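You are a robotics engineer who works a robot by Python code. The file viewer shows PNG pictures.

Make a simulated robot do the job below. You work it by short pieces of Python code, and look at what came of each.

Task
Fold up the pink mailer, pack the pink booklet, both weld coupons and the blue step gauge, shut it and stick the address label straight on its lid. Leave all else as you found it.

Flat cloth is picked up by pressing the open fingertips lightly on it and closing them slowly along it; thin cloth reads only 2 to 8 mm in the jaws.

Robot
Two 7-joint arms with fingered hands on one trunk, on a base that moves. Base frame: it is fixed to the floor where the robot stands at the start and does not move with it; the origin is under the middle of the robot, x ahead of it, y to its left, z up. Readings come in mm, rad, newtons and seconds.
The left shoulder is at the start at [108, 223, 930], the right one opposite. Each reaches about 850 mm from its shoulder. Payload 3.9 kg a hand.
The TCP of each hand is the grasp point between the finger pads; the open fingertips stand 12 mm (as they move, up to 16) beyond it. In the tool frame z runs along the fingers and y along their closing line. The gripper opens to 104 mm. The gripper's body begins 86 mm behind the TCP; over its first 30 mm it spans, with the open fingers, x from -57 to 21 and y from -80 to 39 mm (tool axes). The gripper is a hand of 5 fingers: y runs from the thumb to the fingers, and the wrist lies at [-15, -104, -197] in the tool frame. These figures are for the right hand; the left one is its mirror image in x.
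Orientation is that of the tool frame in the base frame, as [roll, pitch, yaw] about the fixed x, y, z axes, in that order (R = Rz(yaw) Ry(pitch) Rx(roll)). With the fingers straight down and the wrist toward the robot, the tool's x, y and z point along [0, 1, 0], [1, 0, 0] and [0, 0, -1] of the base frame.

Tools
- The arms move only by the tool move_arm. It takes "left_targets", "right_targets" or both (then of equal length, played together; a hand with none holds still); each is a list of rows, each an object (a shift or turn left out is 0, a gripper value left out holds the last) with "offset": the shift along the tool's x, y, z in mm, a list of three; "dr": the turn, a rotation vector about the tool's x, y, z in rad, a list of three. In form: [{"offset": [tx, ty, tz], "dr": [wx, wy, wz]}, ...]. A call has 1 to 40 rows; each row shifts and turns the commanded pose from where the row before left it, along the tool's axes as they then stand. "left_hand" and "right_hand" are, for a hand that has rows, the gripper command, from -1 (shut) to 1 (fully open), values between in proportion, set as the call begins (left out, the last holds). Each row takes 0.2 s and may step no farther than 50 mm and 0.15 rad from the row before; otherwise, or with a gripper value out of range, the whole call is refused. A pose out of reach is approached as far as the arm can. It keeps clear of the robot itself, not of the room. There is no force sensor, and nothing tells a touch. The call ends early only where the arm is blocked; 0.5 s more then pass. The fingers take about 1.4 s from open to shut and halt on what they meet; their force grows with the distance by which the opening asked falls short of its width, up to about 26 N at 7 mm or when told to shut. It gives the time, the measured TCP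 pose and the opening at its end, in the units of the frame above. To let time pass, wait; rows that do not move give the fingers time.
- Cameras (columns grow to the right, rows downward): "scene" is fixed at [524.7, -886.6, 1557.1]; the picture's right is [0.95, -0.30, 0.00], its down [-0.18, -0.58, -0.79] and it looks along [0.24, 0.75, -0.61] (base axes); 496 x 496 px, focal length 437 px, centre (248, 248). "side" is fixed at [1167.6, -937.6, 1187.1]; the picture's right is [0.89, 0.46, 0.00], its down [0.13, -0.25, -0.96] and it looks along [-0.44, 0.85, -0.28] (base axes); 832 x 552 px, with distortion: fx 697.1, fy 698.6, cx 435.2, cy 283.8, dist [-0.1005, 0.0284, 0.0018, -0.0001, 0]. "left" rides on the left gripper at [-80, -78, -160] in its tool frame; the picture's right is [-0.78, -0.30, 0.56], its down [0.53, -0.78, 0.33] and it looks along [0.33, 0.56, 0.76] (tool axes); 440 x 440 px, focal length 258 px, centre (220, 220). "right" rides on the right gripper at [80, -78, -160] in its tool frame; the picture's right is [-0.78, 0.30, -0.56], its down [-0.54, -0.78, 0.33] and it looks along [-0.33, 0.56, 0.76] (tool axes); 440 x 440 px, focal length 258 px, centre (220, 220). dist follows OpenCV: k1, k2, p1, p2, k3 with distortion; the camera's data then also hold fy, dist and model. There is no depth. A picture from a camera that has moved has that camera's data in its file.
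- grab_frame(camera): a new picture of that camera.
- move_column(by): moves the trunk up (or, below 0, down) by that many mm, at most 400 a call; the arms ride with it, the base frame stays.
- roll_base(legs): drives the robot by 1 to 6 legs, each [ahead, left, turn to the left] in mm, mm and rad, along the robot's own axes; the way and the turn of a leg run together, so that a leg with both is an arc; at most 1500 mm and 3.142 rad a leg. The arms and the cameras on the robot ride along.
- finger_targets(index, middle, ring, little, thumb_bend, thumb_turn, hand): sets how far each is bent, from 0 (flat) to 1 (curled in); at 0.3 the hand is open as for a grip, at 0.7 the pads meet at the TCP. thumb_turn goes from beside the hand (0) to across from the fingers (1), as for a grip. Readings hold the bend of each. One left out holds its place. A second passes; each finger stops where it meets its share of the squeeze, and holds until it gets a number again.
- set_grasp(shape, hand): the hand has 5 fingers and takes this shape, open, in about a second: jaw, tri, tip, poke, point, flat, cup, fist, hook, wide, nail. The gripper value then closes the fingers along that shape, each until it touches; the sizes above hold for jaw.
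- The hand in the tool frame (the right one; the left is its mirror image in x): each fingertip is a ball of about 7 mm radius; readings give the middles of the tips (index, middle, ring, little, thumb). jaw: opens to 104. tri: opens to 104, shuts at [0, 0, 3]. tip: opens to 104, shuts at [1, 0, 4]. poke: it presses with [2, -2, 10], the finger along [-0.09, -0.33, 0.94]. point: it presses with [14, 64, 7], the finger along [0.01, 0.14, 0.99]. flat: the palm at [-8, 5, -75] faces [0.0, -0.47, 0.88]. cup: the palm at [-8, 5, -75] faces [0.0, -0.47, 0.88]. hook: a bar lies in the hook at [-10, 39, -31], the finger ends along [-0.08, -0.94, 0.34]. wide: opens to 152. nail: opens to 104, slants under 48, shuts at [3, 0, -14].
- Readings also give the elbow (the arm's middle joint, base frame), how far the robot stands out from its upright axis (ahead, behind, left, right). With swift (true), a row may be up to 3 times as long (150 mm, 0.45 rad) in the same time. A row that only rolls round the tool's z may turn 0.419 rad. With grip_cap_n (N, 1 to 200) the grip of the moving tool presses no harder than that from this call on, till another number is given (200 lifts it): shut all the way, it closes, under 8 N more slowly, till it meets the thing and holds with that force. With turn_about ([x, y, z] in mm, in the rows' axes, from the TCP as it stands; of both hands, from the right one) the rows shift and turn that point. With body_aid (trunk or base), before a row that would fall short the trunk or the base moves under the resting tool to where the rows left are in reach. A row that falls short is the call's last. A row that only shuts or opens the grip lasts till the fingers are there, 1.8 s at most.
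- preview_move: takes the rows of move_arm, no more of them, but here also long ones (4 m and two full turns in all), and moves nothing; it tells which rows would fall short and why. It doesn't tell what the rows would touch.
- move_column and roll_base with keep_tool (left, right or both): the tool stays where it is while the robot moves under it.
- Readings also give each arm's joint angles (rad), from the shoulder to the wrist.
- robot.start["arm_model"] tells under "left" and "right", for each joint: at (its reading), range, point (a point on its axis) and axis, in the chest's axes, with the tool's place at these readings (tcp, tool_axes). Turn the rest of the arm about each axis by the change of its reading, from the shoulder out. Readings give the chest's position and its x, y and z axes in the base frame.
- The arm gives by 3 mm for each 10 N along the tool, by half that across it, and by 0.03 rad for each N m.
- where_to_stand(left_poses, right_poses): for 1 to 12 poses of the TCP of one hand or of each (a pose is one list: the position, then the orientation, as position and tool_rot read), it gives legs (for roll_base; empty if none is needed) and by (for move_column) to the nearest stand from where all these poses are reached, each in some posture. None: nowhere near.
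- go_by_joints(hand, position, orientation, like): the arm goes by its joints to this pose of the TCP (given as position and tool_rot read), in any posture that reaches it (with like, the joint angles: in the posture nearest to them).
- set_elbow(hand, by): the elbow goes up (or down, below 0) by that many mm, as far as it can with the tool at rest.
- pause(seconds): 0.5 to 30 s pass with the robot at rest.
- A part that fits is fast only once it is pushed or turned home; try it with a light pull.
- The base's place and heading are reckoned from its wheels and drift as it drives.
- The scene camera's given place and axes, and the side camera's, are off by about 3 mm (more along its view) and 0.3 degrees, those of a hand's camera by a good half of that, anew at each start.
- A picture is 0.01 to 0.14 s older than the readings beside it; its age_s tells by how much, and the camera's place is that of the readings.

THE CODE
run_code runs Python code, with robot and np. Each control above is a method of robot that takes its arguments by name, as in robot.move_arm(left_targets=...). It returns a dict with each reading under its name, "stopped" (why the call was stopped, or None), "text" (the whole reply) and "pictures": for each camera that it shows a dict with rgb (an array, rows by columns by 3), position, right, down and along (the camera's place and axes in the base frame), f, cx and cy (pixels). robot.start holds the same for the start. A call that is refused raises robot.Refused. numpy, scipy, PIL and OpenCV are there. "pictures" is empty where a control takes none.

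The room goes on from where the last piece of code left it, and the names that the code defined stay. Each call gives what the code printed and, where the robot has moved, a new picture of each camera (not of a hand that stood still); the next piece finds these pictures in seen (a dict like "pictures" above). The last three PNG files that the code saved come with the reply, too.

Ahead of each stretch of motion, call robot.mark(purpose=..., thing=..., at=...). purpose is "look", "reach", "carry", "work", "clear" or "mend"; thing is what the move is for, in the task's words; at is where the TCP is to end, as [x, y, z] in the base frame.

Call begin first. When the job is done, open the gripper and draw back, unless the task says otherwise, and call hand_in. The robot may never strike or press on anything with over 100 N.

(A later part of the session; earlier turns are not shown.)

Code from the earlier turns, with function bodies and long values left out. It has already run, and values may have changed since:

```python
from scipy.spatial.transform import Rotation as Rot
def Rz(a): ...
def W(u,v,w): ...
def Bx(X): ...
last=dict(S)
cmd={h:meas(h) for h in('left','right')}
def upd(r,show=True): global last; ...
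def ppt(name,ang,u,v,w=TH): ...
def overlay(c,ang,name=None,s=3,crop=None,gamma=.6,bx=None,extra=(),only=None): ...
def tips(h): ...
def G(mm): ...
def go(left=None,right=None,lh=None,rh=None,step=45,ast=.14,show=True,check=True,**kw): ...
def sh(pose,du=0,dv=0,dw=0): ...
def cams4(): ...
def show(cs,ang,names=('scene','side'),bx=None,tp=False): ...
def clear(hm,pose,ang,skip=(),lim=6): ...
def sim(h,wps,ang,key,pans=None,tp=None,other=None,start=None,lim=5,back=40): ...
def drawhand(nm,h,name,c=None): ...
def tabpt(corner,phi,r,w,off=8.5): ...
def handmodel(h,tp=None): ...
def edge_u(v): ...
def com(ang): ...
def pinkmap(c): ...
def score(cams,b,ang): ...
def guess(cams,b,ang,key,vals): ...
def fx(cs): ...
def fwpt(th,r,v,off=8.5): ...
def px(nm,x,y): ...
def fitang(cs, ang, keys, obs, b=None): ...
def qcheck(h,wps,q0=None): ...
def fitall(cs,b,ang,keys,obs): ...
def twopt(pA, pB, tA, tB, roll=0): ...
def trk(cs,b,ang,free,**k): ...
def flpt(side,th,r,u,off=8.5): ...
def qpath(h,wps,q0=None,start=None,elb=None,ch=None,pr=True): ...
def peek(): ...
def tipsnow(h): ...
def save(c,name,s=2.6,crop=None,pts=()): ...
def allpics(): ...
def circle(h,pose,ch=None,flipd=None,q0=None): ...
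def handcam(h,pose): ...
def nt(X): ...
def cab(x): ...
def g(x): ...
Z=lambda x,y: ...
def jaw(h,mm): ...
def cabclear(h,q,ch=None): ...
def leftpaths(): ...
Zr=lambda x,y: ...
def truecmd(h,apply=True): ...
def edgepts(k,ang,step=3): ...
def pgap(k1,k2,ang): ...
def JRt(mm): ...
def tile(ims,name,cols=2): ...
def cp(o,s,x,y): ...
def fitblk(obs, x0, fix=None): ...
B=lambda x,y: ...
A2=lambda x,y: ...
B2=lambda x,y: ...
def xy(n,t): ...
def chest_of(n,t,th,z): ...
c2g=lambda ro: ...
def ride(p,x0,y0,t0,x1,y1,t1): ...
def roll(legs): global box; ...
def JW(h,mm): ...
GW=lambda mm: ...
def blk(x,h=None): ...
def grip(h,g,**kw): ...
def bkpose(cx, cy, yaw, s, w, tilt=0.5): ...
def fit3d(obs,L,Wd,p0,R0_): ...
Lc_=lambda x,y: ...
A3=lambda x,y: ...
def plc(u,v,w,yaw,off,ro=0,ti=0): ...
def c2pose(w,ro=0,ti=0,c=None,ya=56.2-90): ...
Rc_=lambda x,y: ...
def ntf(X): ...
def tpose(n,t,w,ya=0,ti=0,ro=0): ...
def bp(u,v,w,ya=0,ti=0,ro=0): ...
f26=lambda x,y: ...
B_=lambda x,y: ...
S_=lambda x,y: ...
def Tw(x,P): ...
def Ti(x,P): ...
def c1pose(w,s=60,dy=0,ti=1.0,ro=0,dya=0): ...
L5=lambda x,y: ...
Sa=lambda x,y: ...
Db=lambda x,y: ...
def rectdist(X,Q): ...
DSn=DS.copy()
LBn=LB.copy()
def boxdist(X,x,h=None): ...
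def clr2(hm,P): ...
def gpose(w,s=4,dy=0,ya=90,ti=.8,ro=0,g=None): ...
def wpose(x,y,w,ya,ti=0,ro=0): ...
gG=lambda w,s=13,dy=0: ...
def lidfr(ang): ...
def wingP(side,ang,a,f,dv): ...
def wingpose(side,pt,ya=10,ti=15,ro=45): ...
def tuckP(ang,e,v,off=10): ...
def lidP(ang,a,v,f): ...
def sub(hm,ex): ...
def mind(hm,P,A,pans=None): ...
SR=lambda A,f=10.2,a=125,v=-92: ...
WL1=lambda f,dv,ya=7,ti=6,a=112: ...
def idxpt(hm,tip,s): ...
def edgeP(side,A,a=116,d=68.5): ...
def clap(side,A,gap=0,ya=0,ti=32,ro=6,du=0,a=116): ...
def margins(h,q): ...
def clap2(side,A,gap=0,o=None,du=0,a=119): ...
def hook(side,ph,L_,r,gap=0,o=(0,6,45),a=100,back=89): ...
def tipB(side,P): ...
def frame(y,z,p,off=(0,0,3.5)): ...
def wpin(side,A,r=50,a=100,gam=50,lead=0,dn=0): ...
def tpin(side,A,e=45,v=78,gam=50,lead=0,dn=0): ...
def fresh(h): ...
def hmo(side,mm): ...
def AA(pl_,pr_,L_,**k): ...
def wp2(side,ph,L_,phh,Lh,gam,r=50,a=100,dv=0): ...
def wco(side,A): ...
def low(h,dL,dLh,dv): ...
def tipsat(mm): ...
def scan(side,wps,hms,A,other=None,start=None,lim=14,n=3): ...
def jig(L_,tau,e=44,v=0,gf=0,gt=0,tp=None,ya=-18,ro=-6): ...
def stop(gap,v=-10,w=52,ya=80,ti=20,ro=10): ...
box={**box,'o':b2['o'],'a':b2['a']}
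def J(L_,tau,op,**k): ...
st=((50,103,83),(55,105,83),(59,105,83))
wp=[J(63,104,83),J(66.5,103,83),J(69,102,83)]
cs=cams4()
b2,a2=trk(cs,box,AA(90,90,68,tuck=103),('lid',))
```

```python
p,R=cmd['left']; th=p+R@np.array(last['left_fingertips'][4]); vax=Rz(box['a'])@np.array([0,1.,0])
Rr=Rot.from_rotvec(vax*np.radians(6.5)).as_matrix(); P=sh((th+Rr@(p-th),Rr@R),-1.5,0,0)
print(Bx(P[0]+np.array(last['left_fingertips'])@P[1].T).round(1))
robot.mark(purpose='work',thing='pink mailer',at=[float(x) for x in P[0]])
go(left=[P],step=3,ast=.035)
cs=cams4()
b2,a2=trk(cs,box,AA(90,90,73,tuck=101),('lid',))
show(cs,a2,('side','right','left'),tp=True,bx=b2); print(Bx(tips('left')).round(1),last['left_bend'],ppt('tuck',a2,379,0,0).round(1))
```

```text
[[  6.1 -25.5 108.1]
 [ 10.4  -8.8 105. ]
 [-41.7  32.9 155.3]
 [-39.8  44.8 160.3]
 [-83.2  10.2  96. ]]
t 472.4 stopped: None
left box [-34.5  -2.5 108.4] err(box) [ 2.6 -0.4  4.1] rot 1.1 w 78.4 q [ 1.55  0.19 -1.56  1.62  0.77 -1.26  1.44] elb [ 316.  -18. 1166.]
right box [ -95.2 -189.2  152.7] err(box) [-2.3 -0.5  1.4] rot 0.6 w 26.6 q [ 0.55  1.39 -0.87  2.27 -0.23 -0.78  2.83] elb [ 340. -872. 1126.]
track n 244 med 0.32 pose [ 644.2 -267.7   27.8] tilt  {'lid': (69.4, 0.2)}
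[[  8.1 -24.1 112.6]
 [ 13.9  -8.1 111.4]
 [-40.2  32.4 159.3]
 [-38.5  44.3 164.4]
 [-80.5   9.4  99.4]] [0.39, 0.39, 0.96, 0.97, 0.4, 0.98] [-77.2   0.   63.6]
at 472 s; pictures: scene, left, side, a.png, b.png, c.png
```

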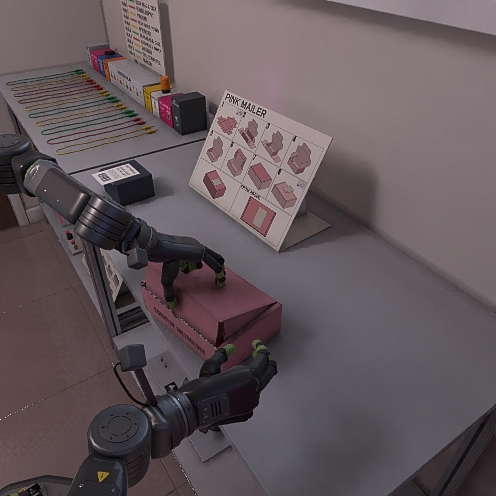

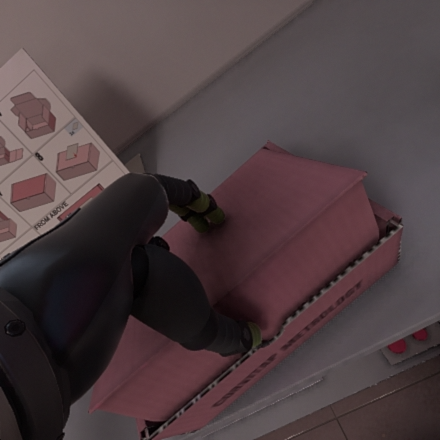

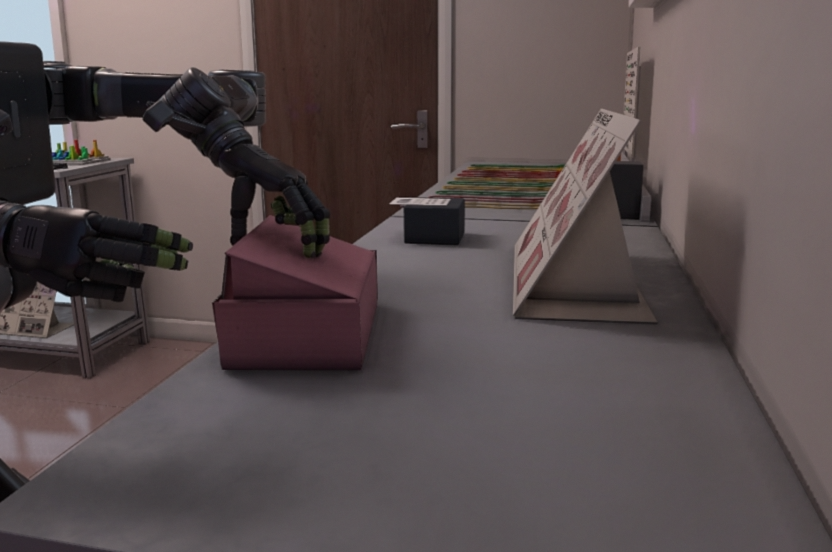

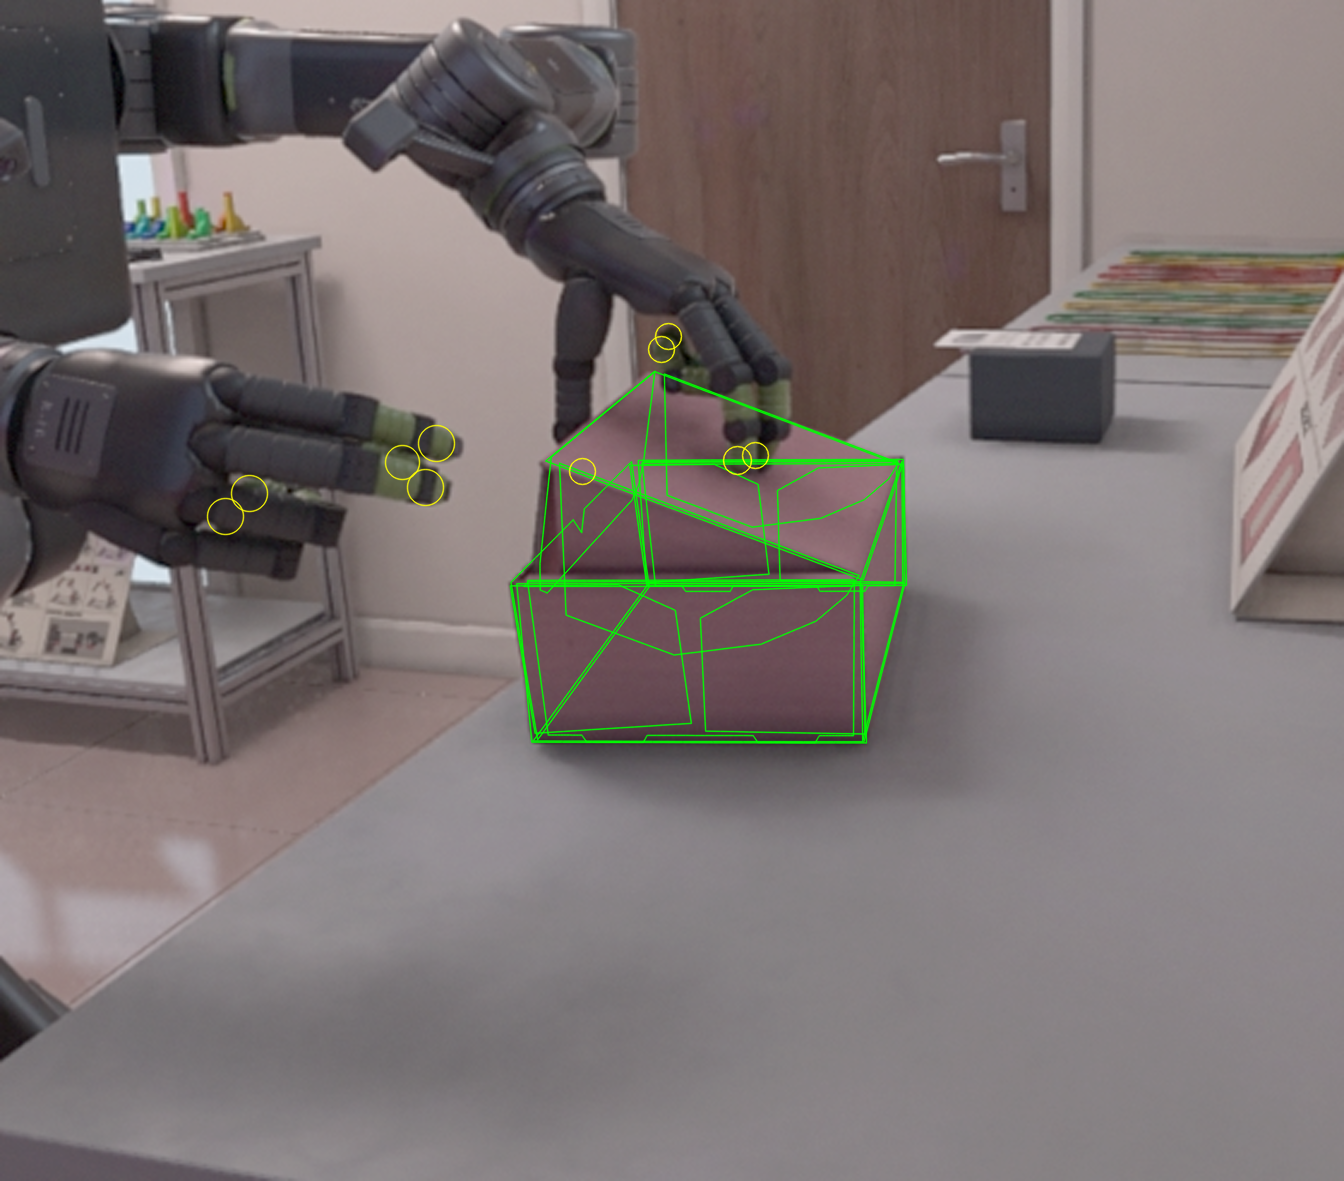

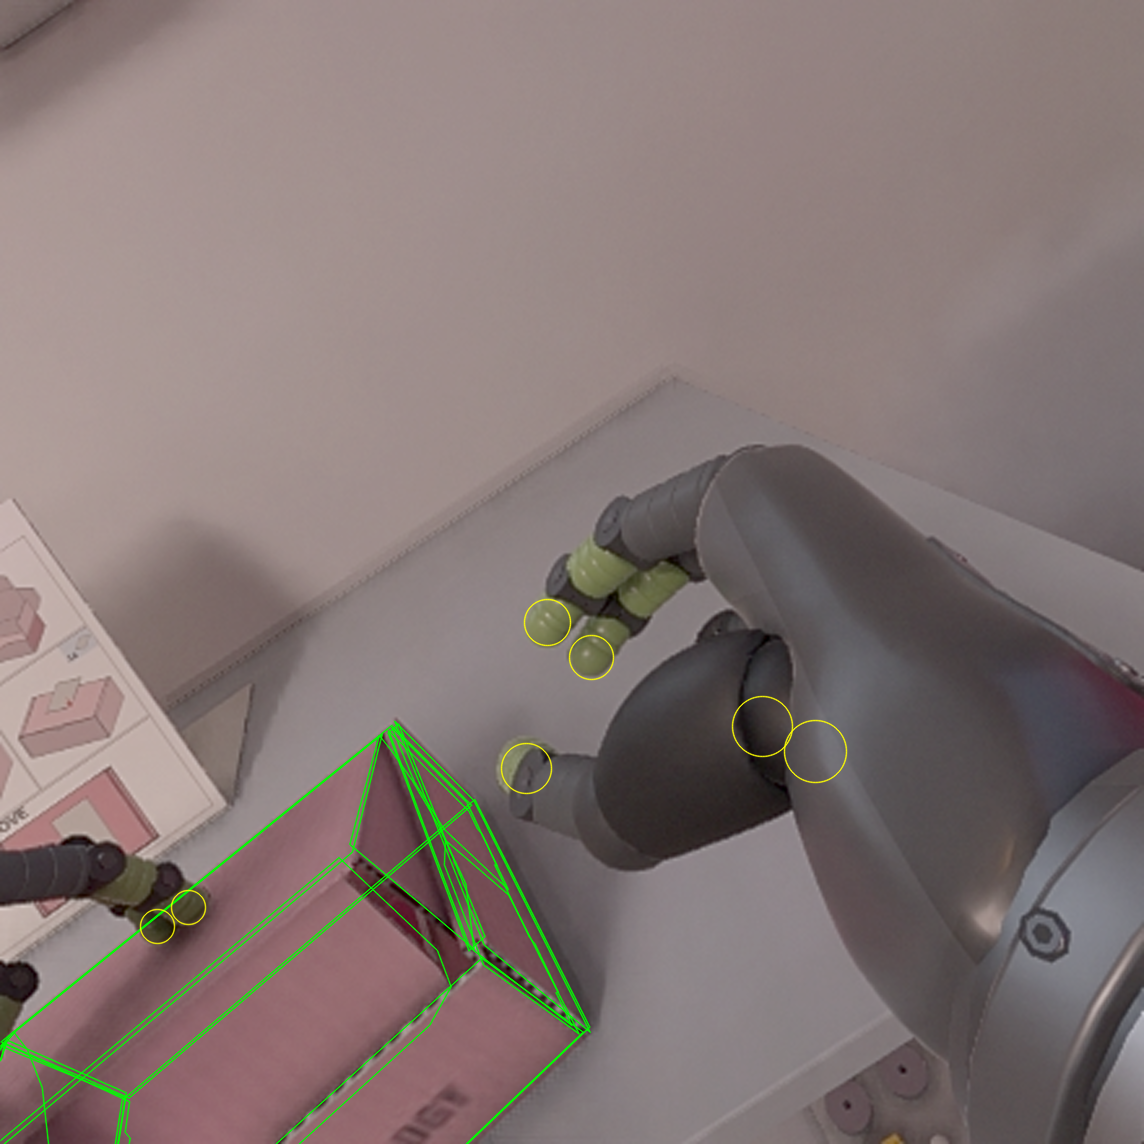

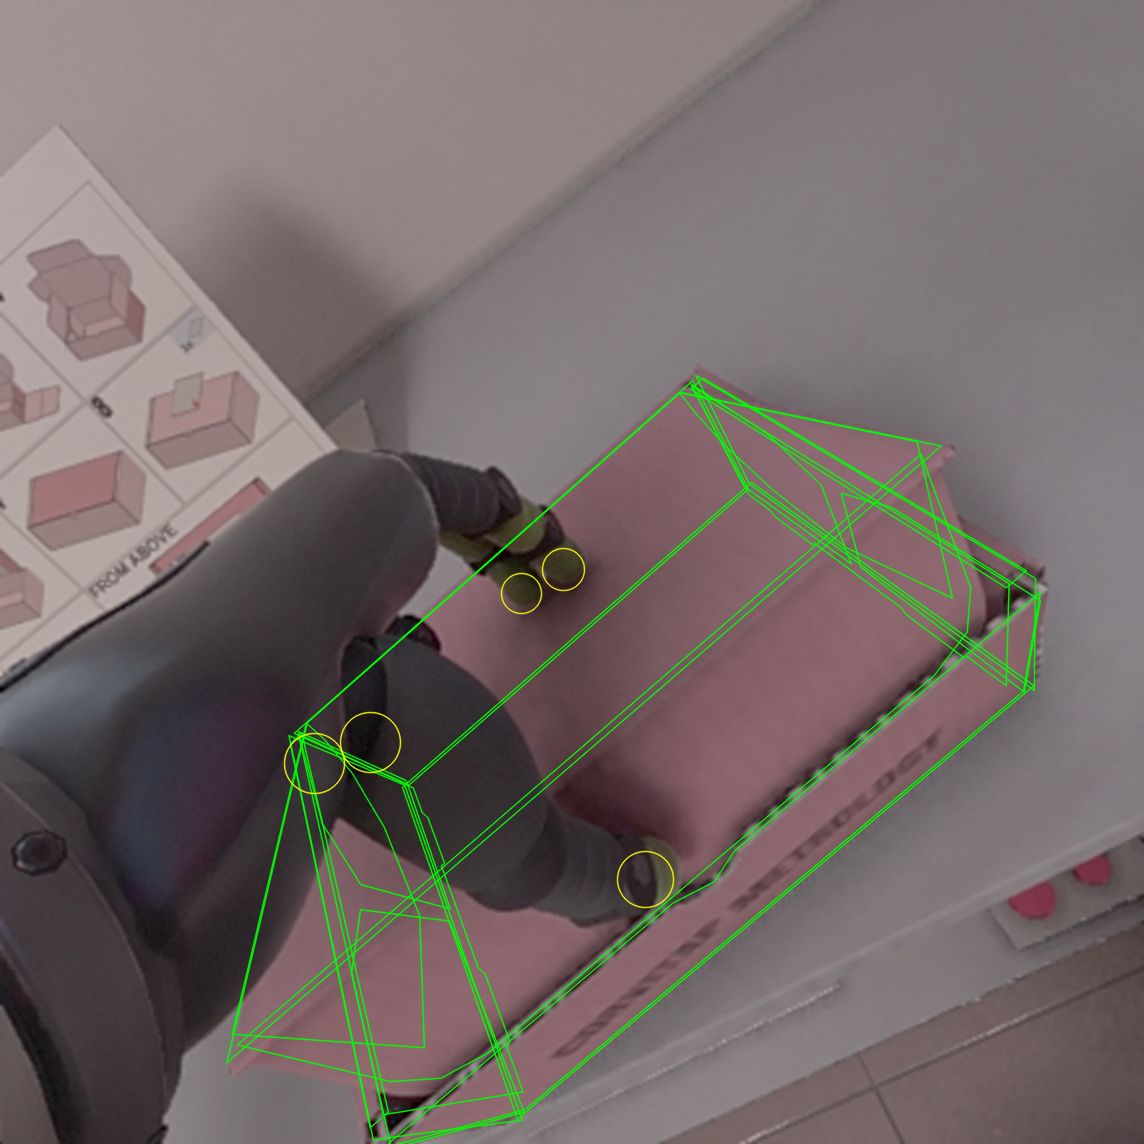

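```python
box={**box,'o':b2['o'],'a':b2['a']}
Hh=W(78.8,0,78); p,R=cmd['left']; f0=p+R@np.array(last['left_fingertips'])[:2].mean(0)
def prs(dL):
    f=Hh+Rot.from_rotvec(-vax*np.radians(dL)).apply(f0-Hh); R2=Rot.from_rotvec(vax*np.radians(dL*.25)).as_matrix()@R
    return f-R2@(R.T@(f0-p)),R2
robot.mark(purpose='work',thing='pink mailer',at=[float(x) for x in prs(17)[0]])
upd(robot.finger_targets(thumb_bend=.18,hand='left')); T_=np.array(last['left_fingertips']); print(T_)
wp=[prs(d) for d in (6,12,17)]; hm=handmodel('left')
for P in wp: print(Bx(P[0]+T_@P[1].T).round(1)[[0,1,4]].tolist(),clear(hm,P,AA(90,90,90,tuck=90),lim=12))
assert mind(hm,wp[-1],AA(90,90,90,tuck=90),['front'])[0]>5
go(left=wp,step=4,ast=.04)
cs=cams4()
b2,a2=trk(cs,box,AA(90,90,87,tuck=92),('lid',))
show(cs,a2,('side','right','left'),tp=True,bx=b2); print(Bx(tips('left')).round(1),last['left_bend'])
```

```text
t 473.7 stopped: None
left box [-33.4  -4.  106.7] err(box) [ 3.8 -1.   2.4] rot 1.0 w 104.1 q [ 1.55  0.19 -1.56  1.62  0.78 -1.26  1.44] elb [ 316.  -18. 1166.]
right box [ -94.6 -190.4  152.6] err(box) [-1.9 -0.8  1.3] rot 0.6 w 26.6 q [ 0.55  1.39 -0.87  2.27 -0.23 -0.78  2.83] elb [ 340. -872. 1126.]
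[[ -9.5  47.1   3.9]
 [  8.2  48.8   4.1]
 [ 24.8  -7.8 -56.3]
 [ 35.9  -8.7 -63.1]
 [  3.  -70.   -3.1]]
[[2.5, -25.6, 100.1], [9.3, -9.4, 97.5], [-106.2, 19.7, 93.8]] {'lid': (10.1, 'middle3')}
[[0.7, -25.6, 92.4], [7.3, -9.4, 89.6], [-108.2, 19.7, 88.9]] {'lid': (2.2, 'middle3')}
[[-0.2, -25.6, 85.9], [6.4, -9.4, 83.0], [-109.2, 19.7, 84.7]] {'lid': (-4.5, 'middle3')}
t 475.3 stopped: None
left box [-38.4  -3.8  88.9] err(box) [ 4.4 -0.9  3.1] rot 1.2 w 103.6 q [ 1.52  0.18 -1.57  1.58  0.83 -1.23  1.42] elb [ 318.  -18. 1160.]
right box [ -93.8 -190.6  152.1] err(box) [-1.1 -1.   0.8] rot 0.6 w 26.6 q [ 0.54  1.39 -0.87  2.27 -0.24 -0.78  2.84] elb [ 342. -872. 1129.]
track n 295 med 0.38 pose [ 644.1 -267.2   27.7] tilt  {'lid': (88.8, 0.1)}
[[   4.6  -26.2   90.1]
 [  12.3   -9.6   87.9]
 [ -40.4   31.   140.2]
 [ -38.4   42.9  145.1]
 [-106.4   17.6   87. ]] [0.39, 0.37, 0.96, 0.97, 0.21, 0.98]
at 475 s; pictures: scene, left, side, a.png, b.png, c.png
```

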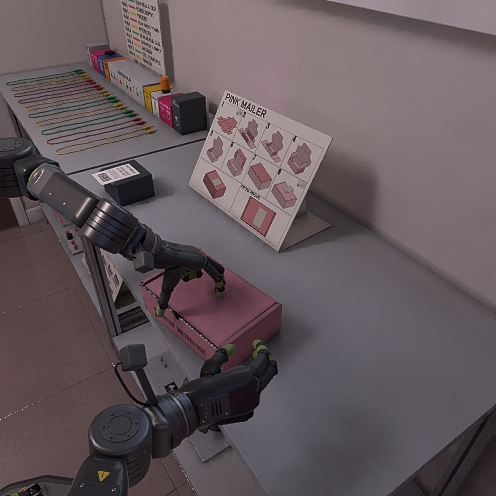

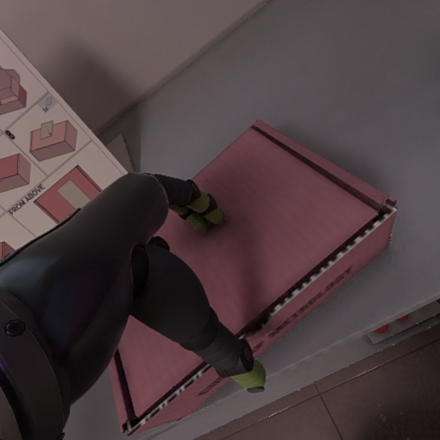

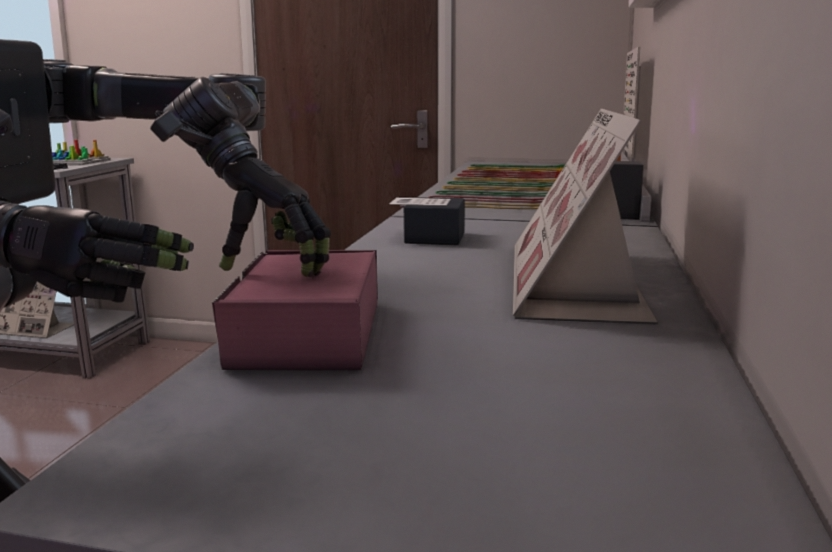

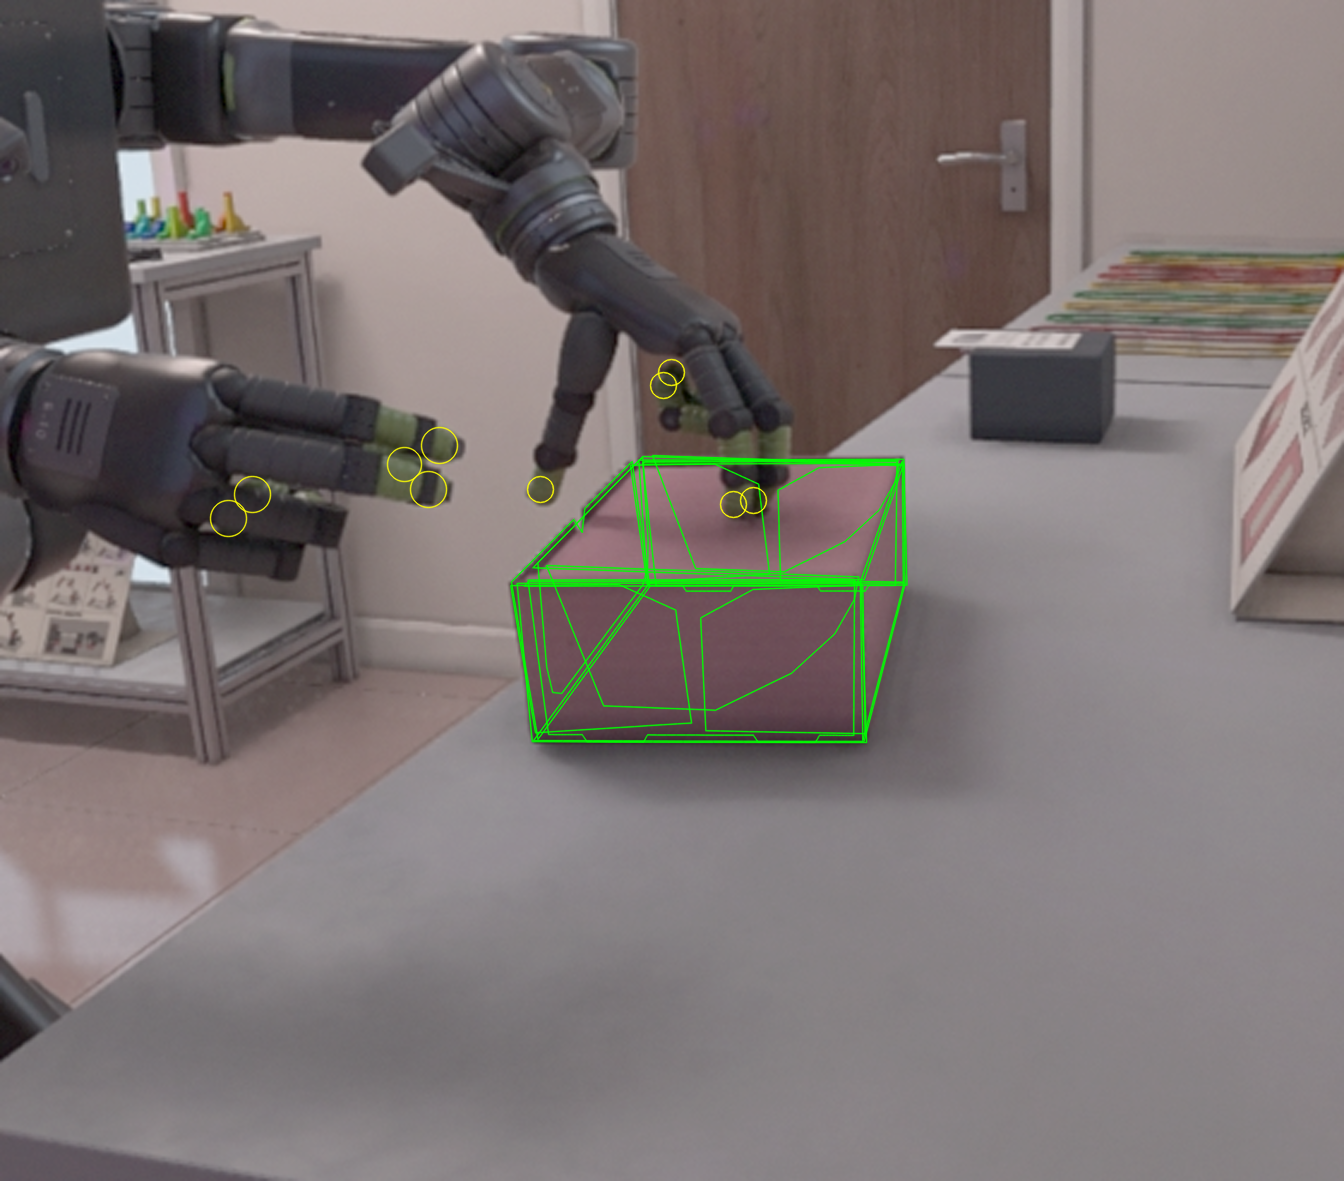

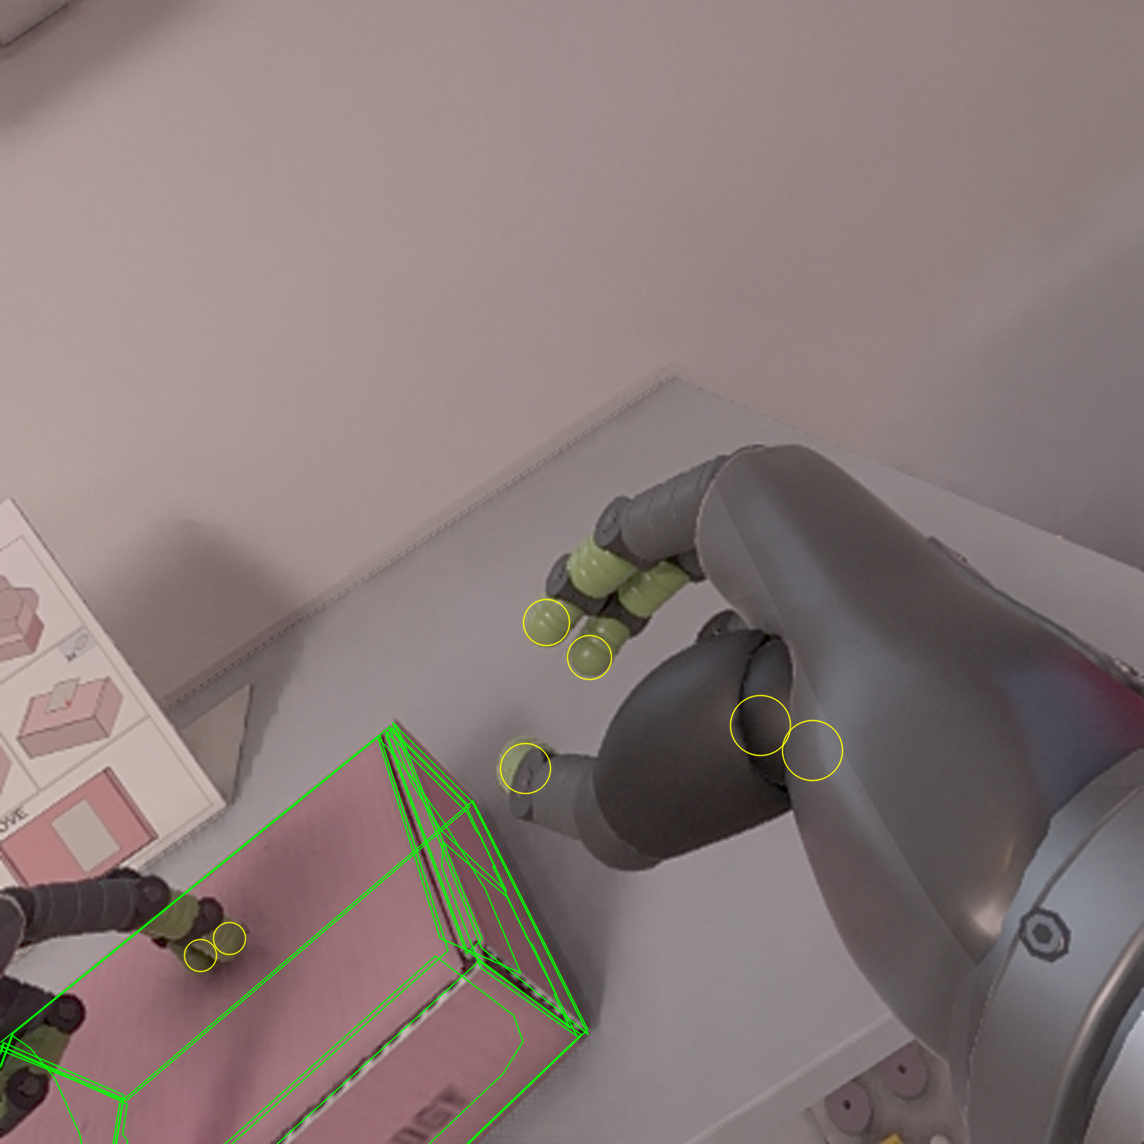

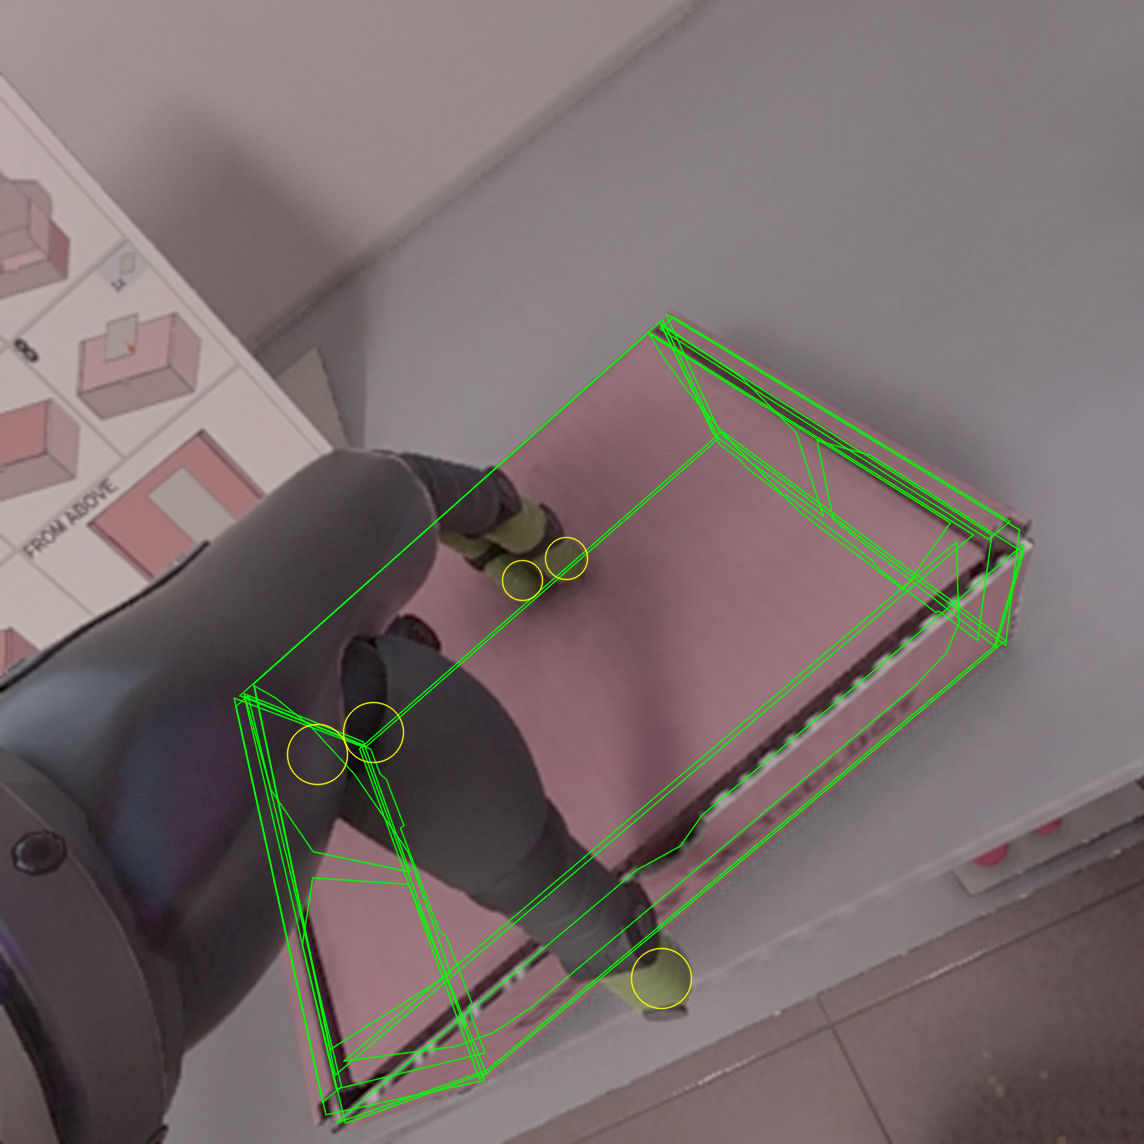

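```python
overlay(cs['side'],None,'a.png',7,(200,235,390,380)); overlay(cs['right'],None,'b.png',5,(0,260,240,440)); overlay(cs['left'],None,'c.png',4,(100,100,420,440));
```

```text
at 475 s; pictures: a.png, b.png, c.png
```

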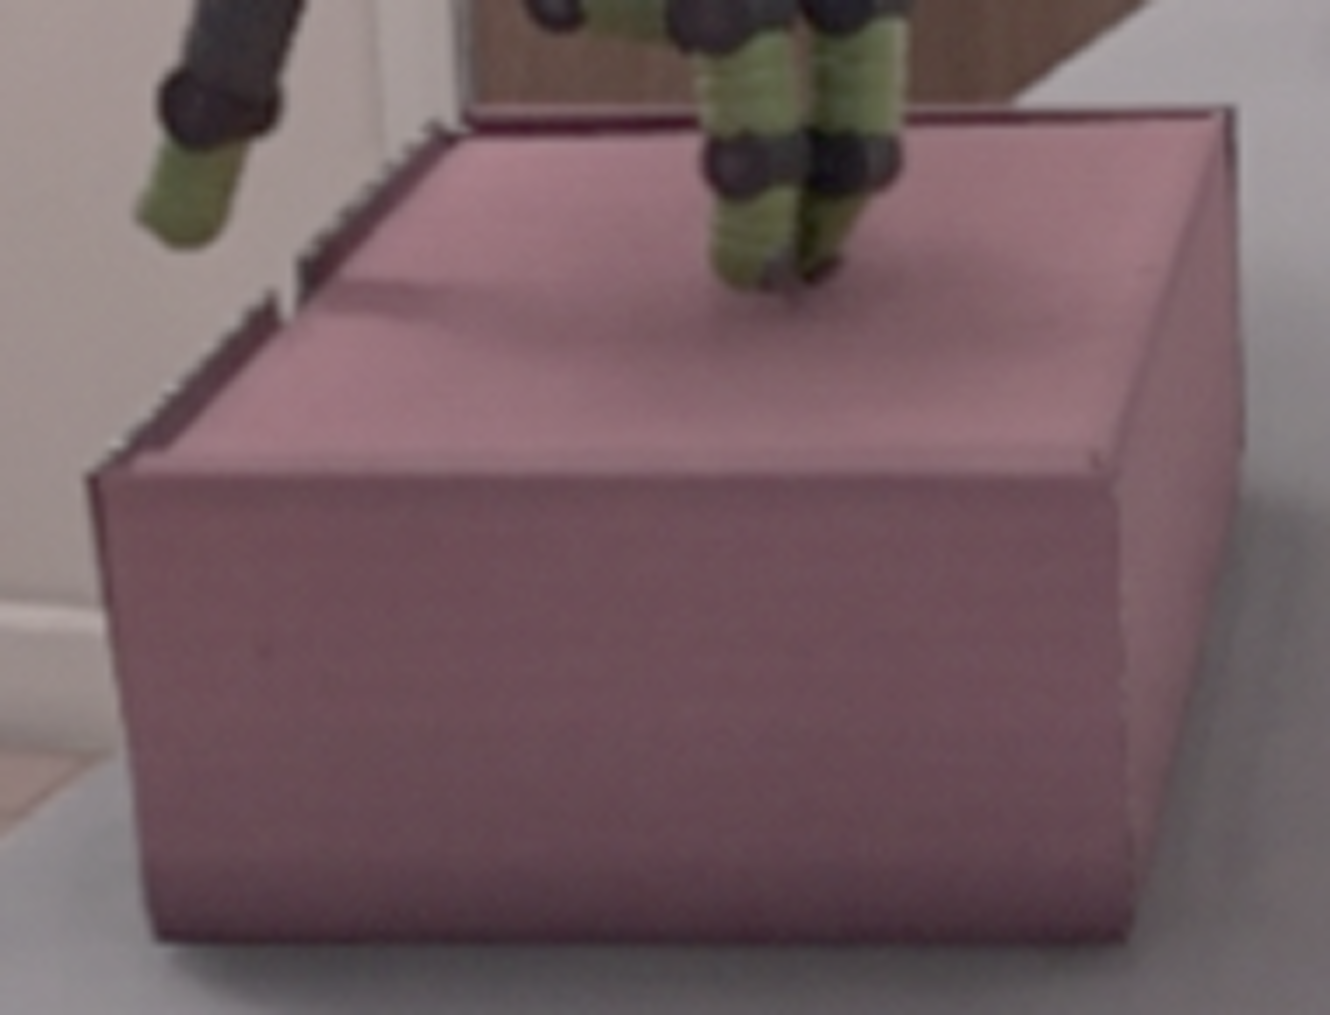

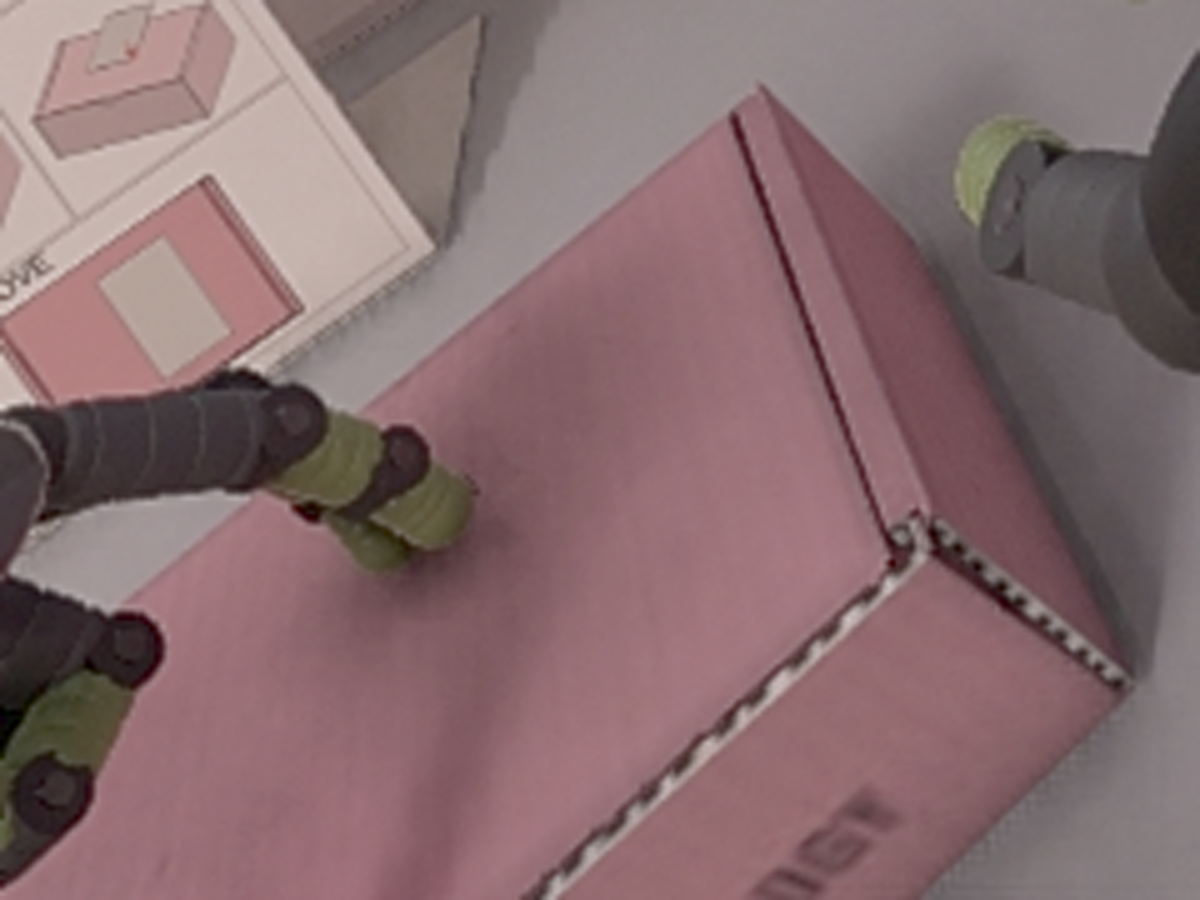

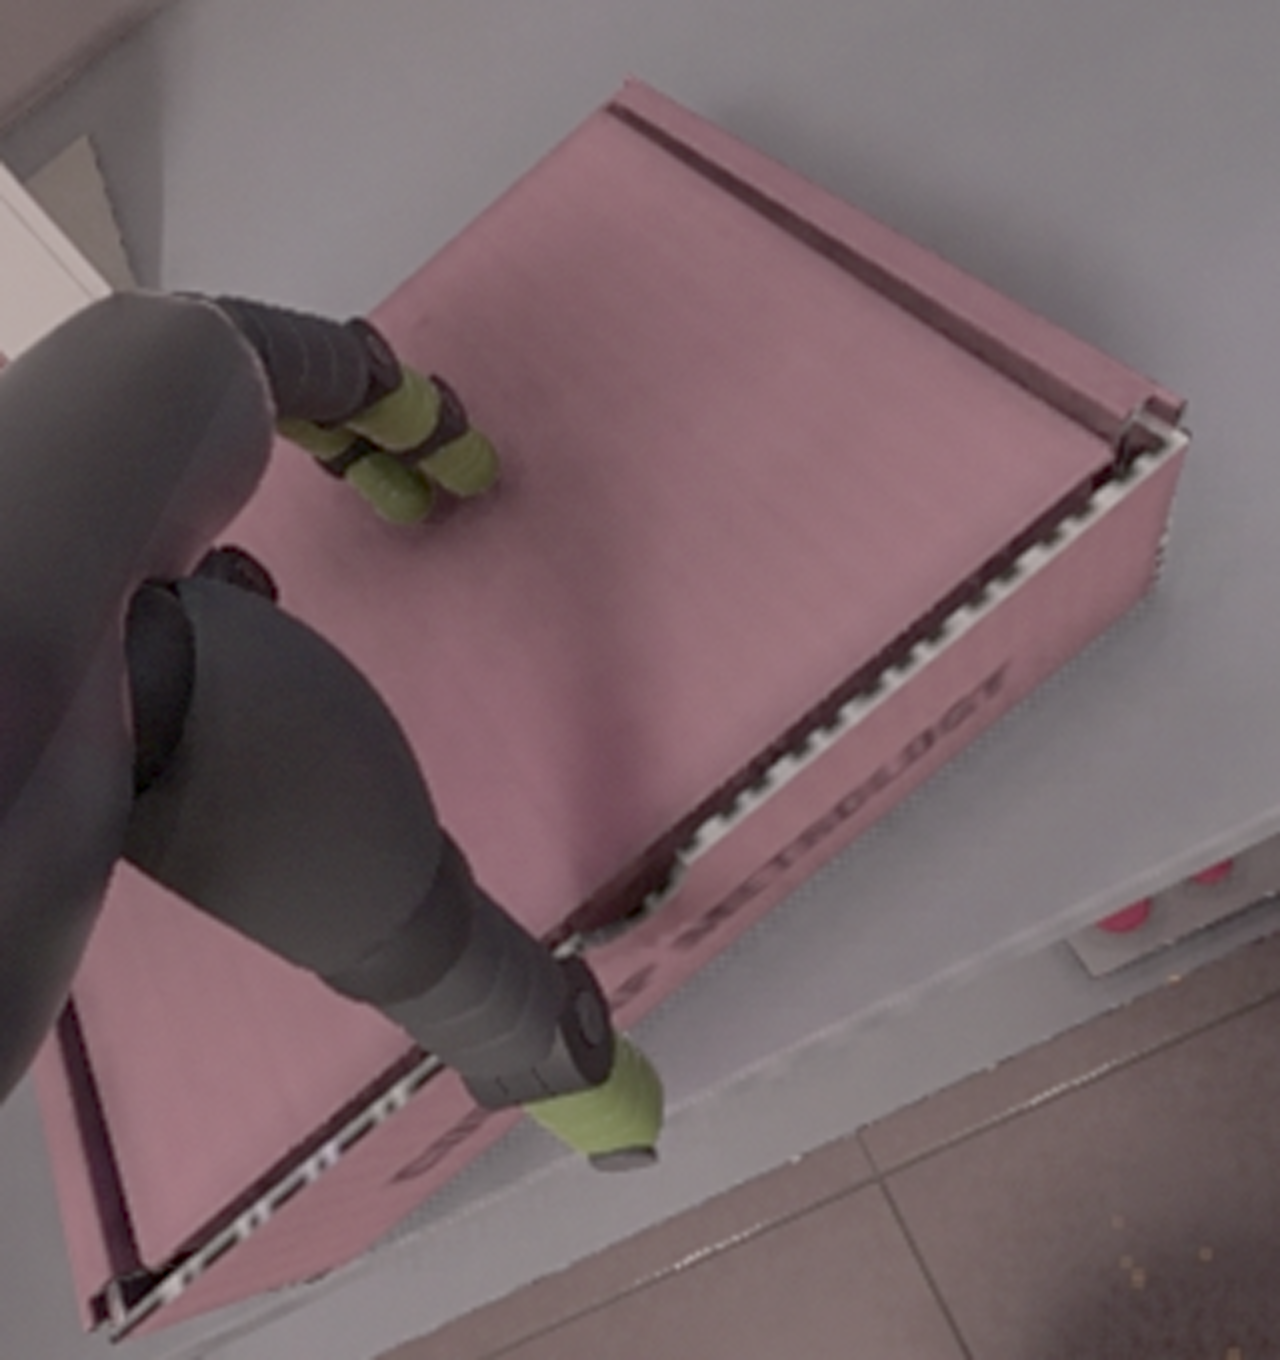

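```python
P0=cmd['left']; U1=sh(P0,0,0,22); U2=(sh(P0,-12,40,62)[0],Rot.from_rotvec(-vax*np.radians(10)).as_matrix()@P0[1])
robot.mark(purpose='clear',thing='pink mailer',at=[float(x) for x in U2[0]])
go(left=[U1,U2],step=[11,25])
cs=cams4()
overlay(cs['side'],None,'a.png',7,(200,235,390,380)); overlay(cs['right'],None,'b.png',5,(0,260,240,440)); overlay(cs['left'],None,'c.png',2.6)
print(LBn,DSn)
```

```text
t 477.0 stopped: None
left box [-53.4  34.9 147.1] err(box) [ 1.4 -2.1 -0.7] rot 1.0 w 101.4 q [ 1.61  0.31 -1.56  1.84  0.74 -1.35  1.5 ] elb [ 294.   17. 1192.]
right box [ -93.4 -191.   151.6] err(box) [-0.7 -1.4  0.3] rot 0.6 w 26.6 q [ 0.54  1.39 -0.87  2.26 -0.25 -0.78  2.84] elb [ 338. -871. 1132.]
[499.38486485 293.93325253  20.63165661 114.48834062  75.85247473
  76.28186108] [524.79364351 310.16973255  19.98869367 106.54221316 117.48066275
  70.93914224]
at 477 s; pictures: scene, left, side, a.png, b.png, c.png
```

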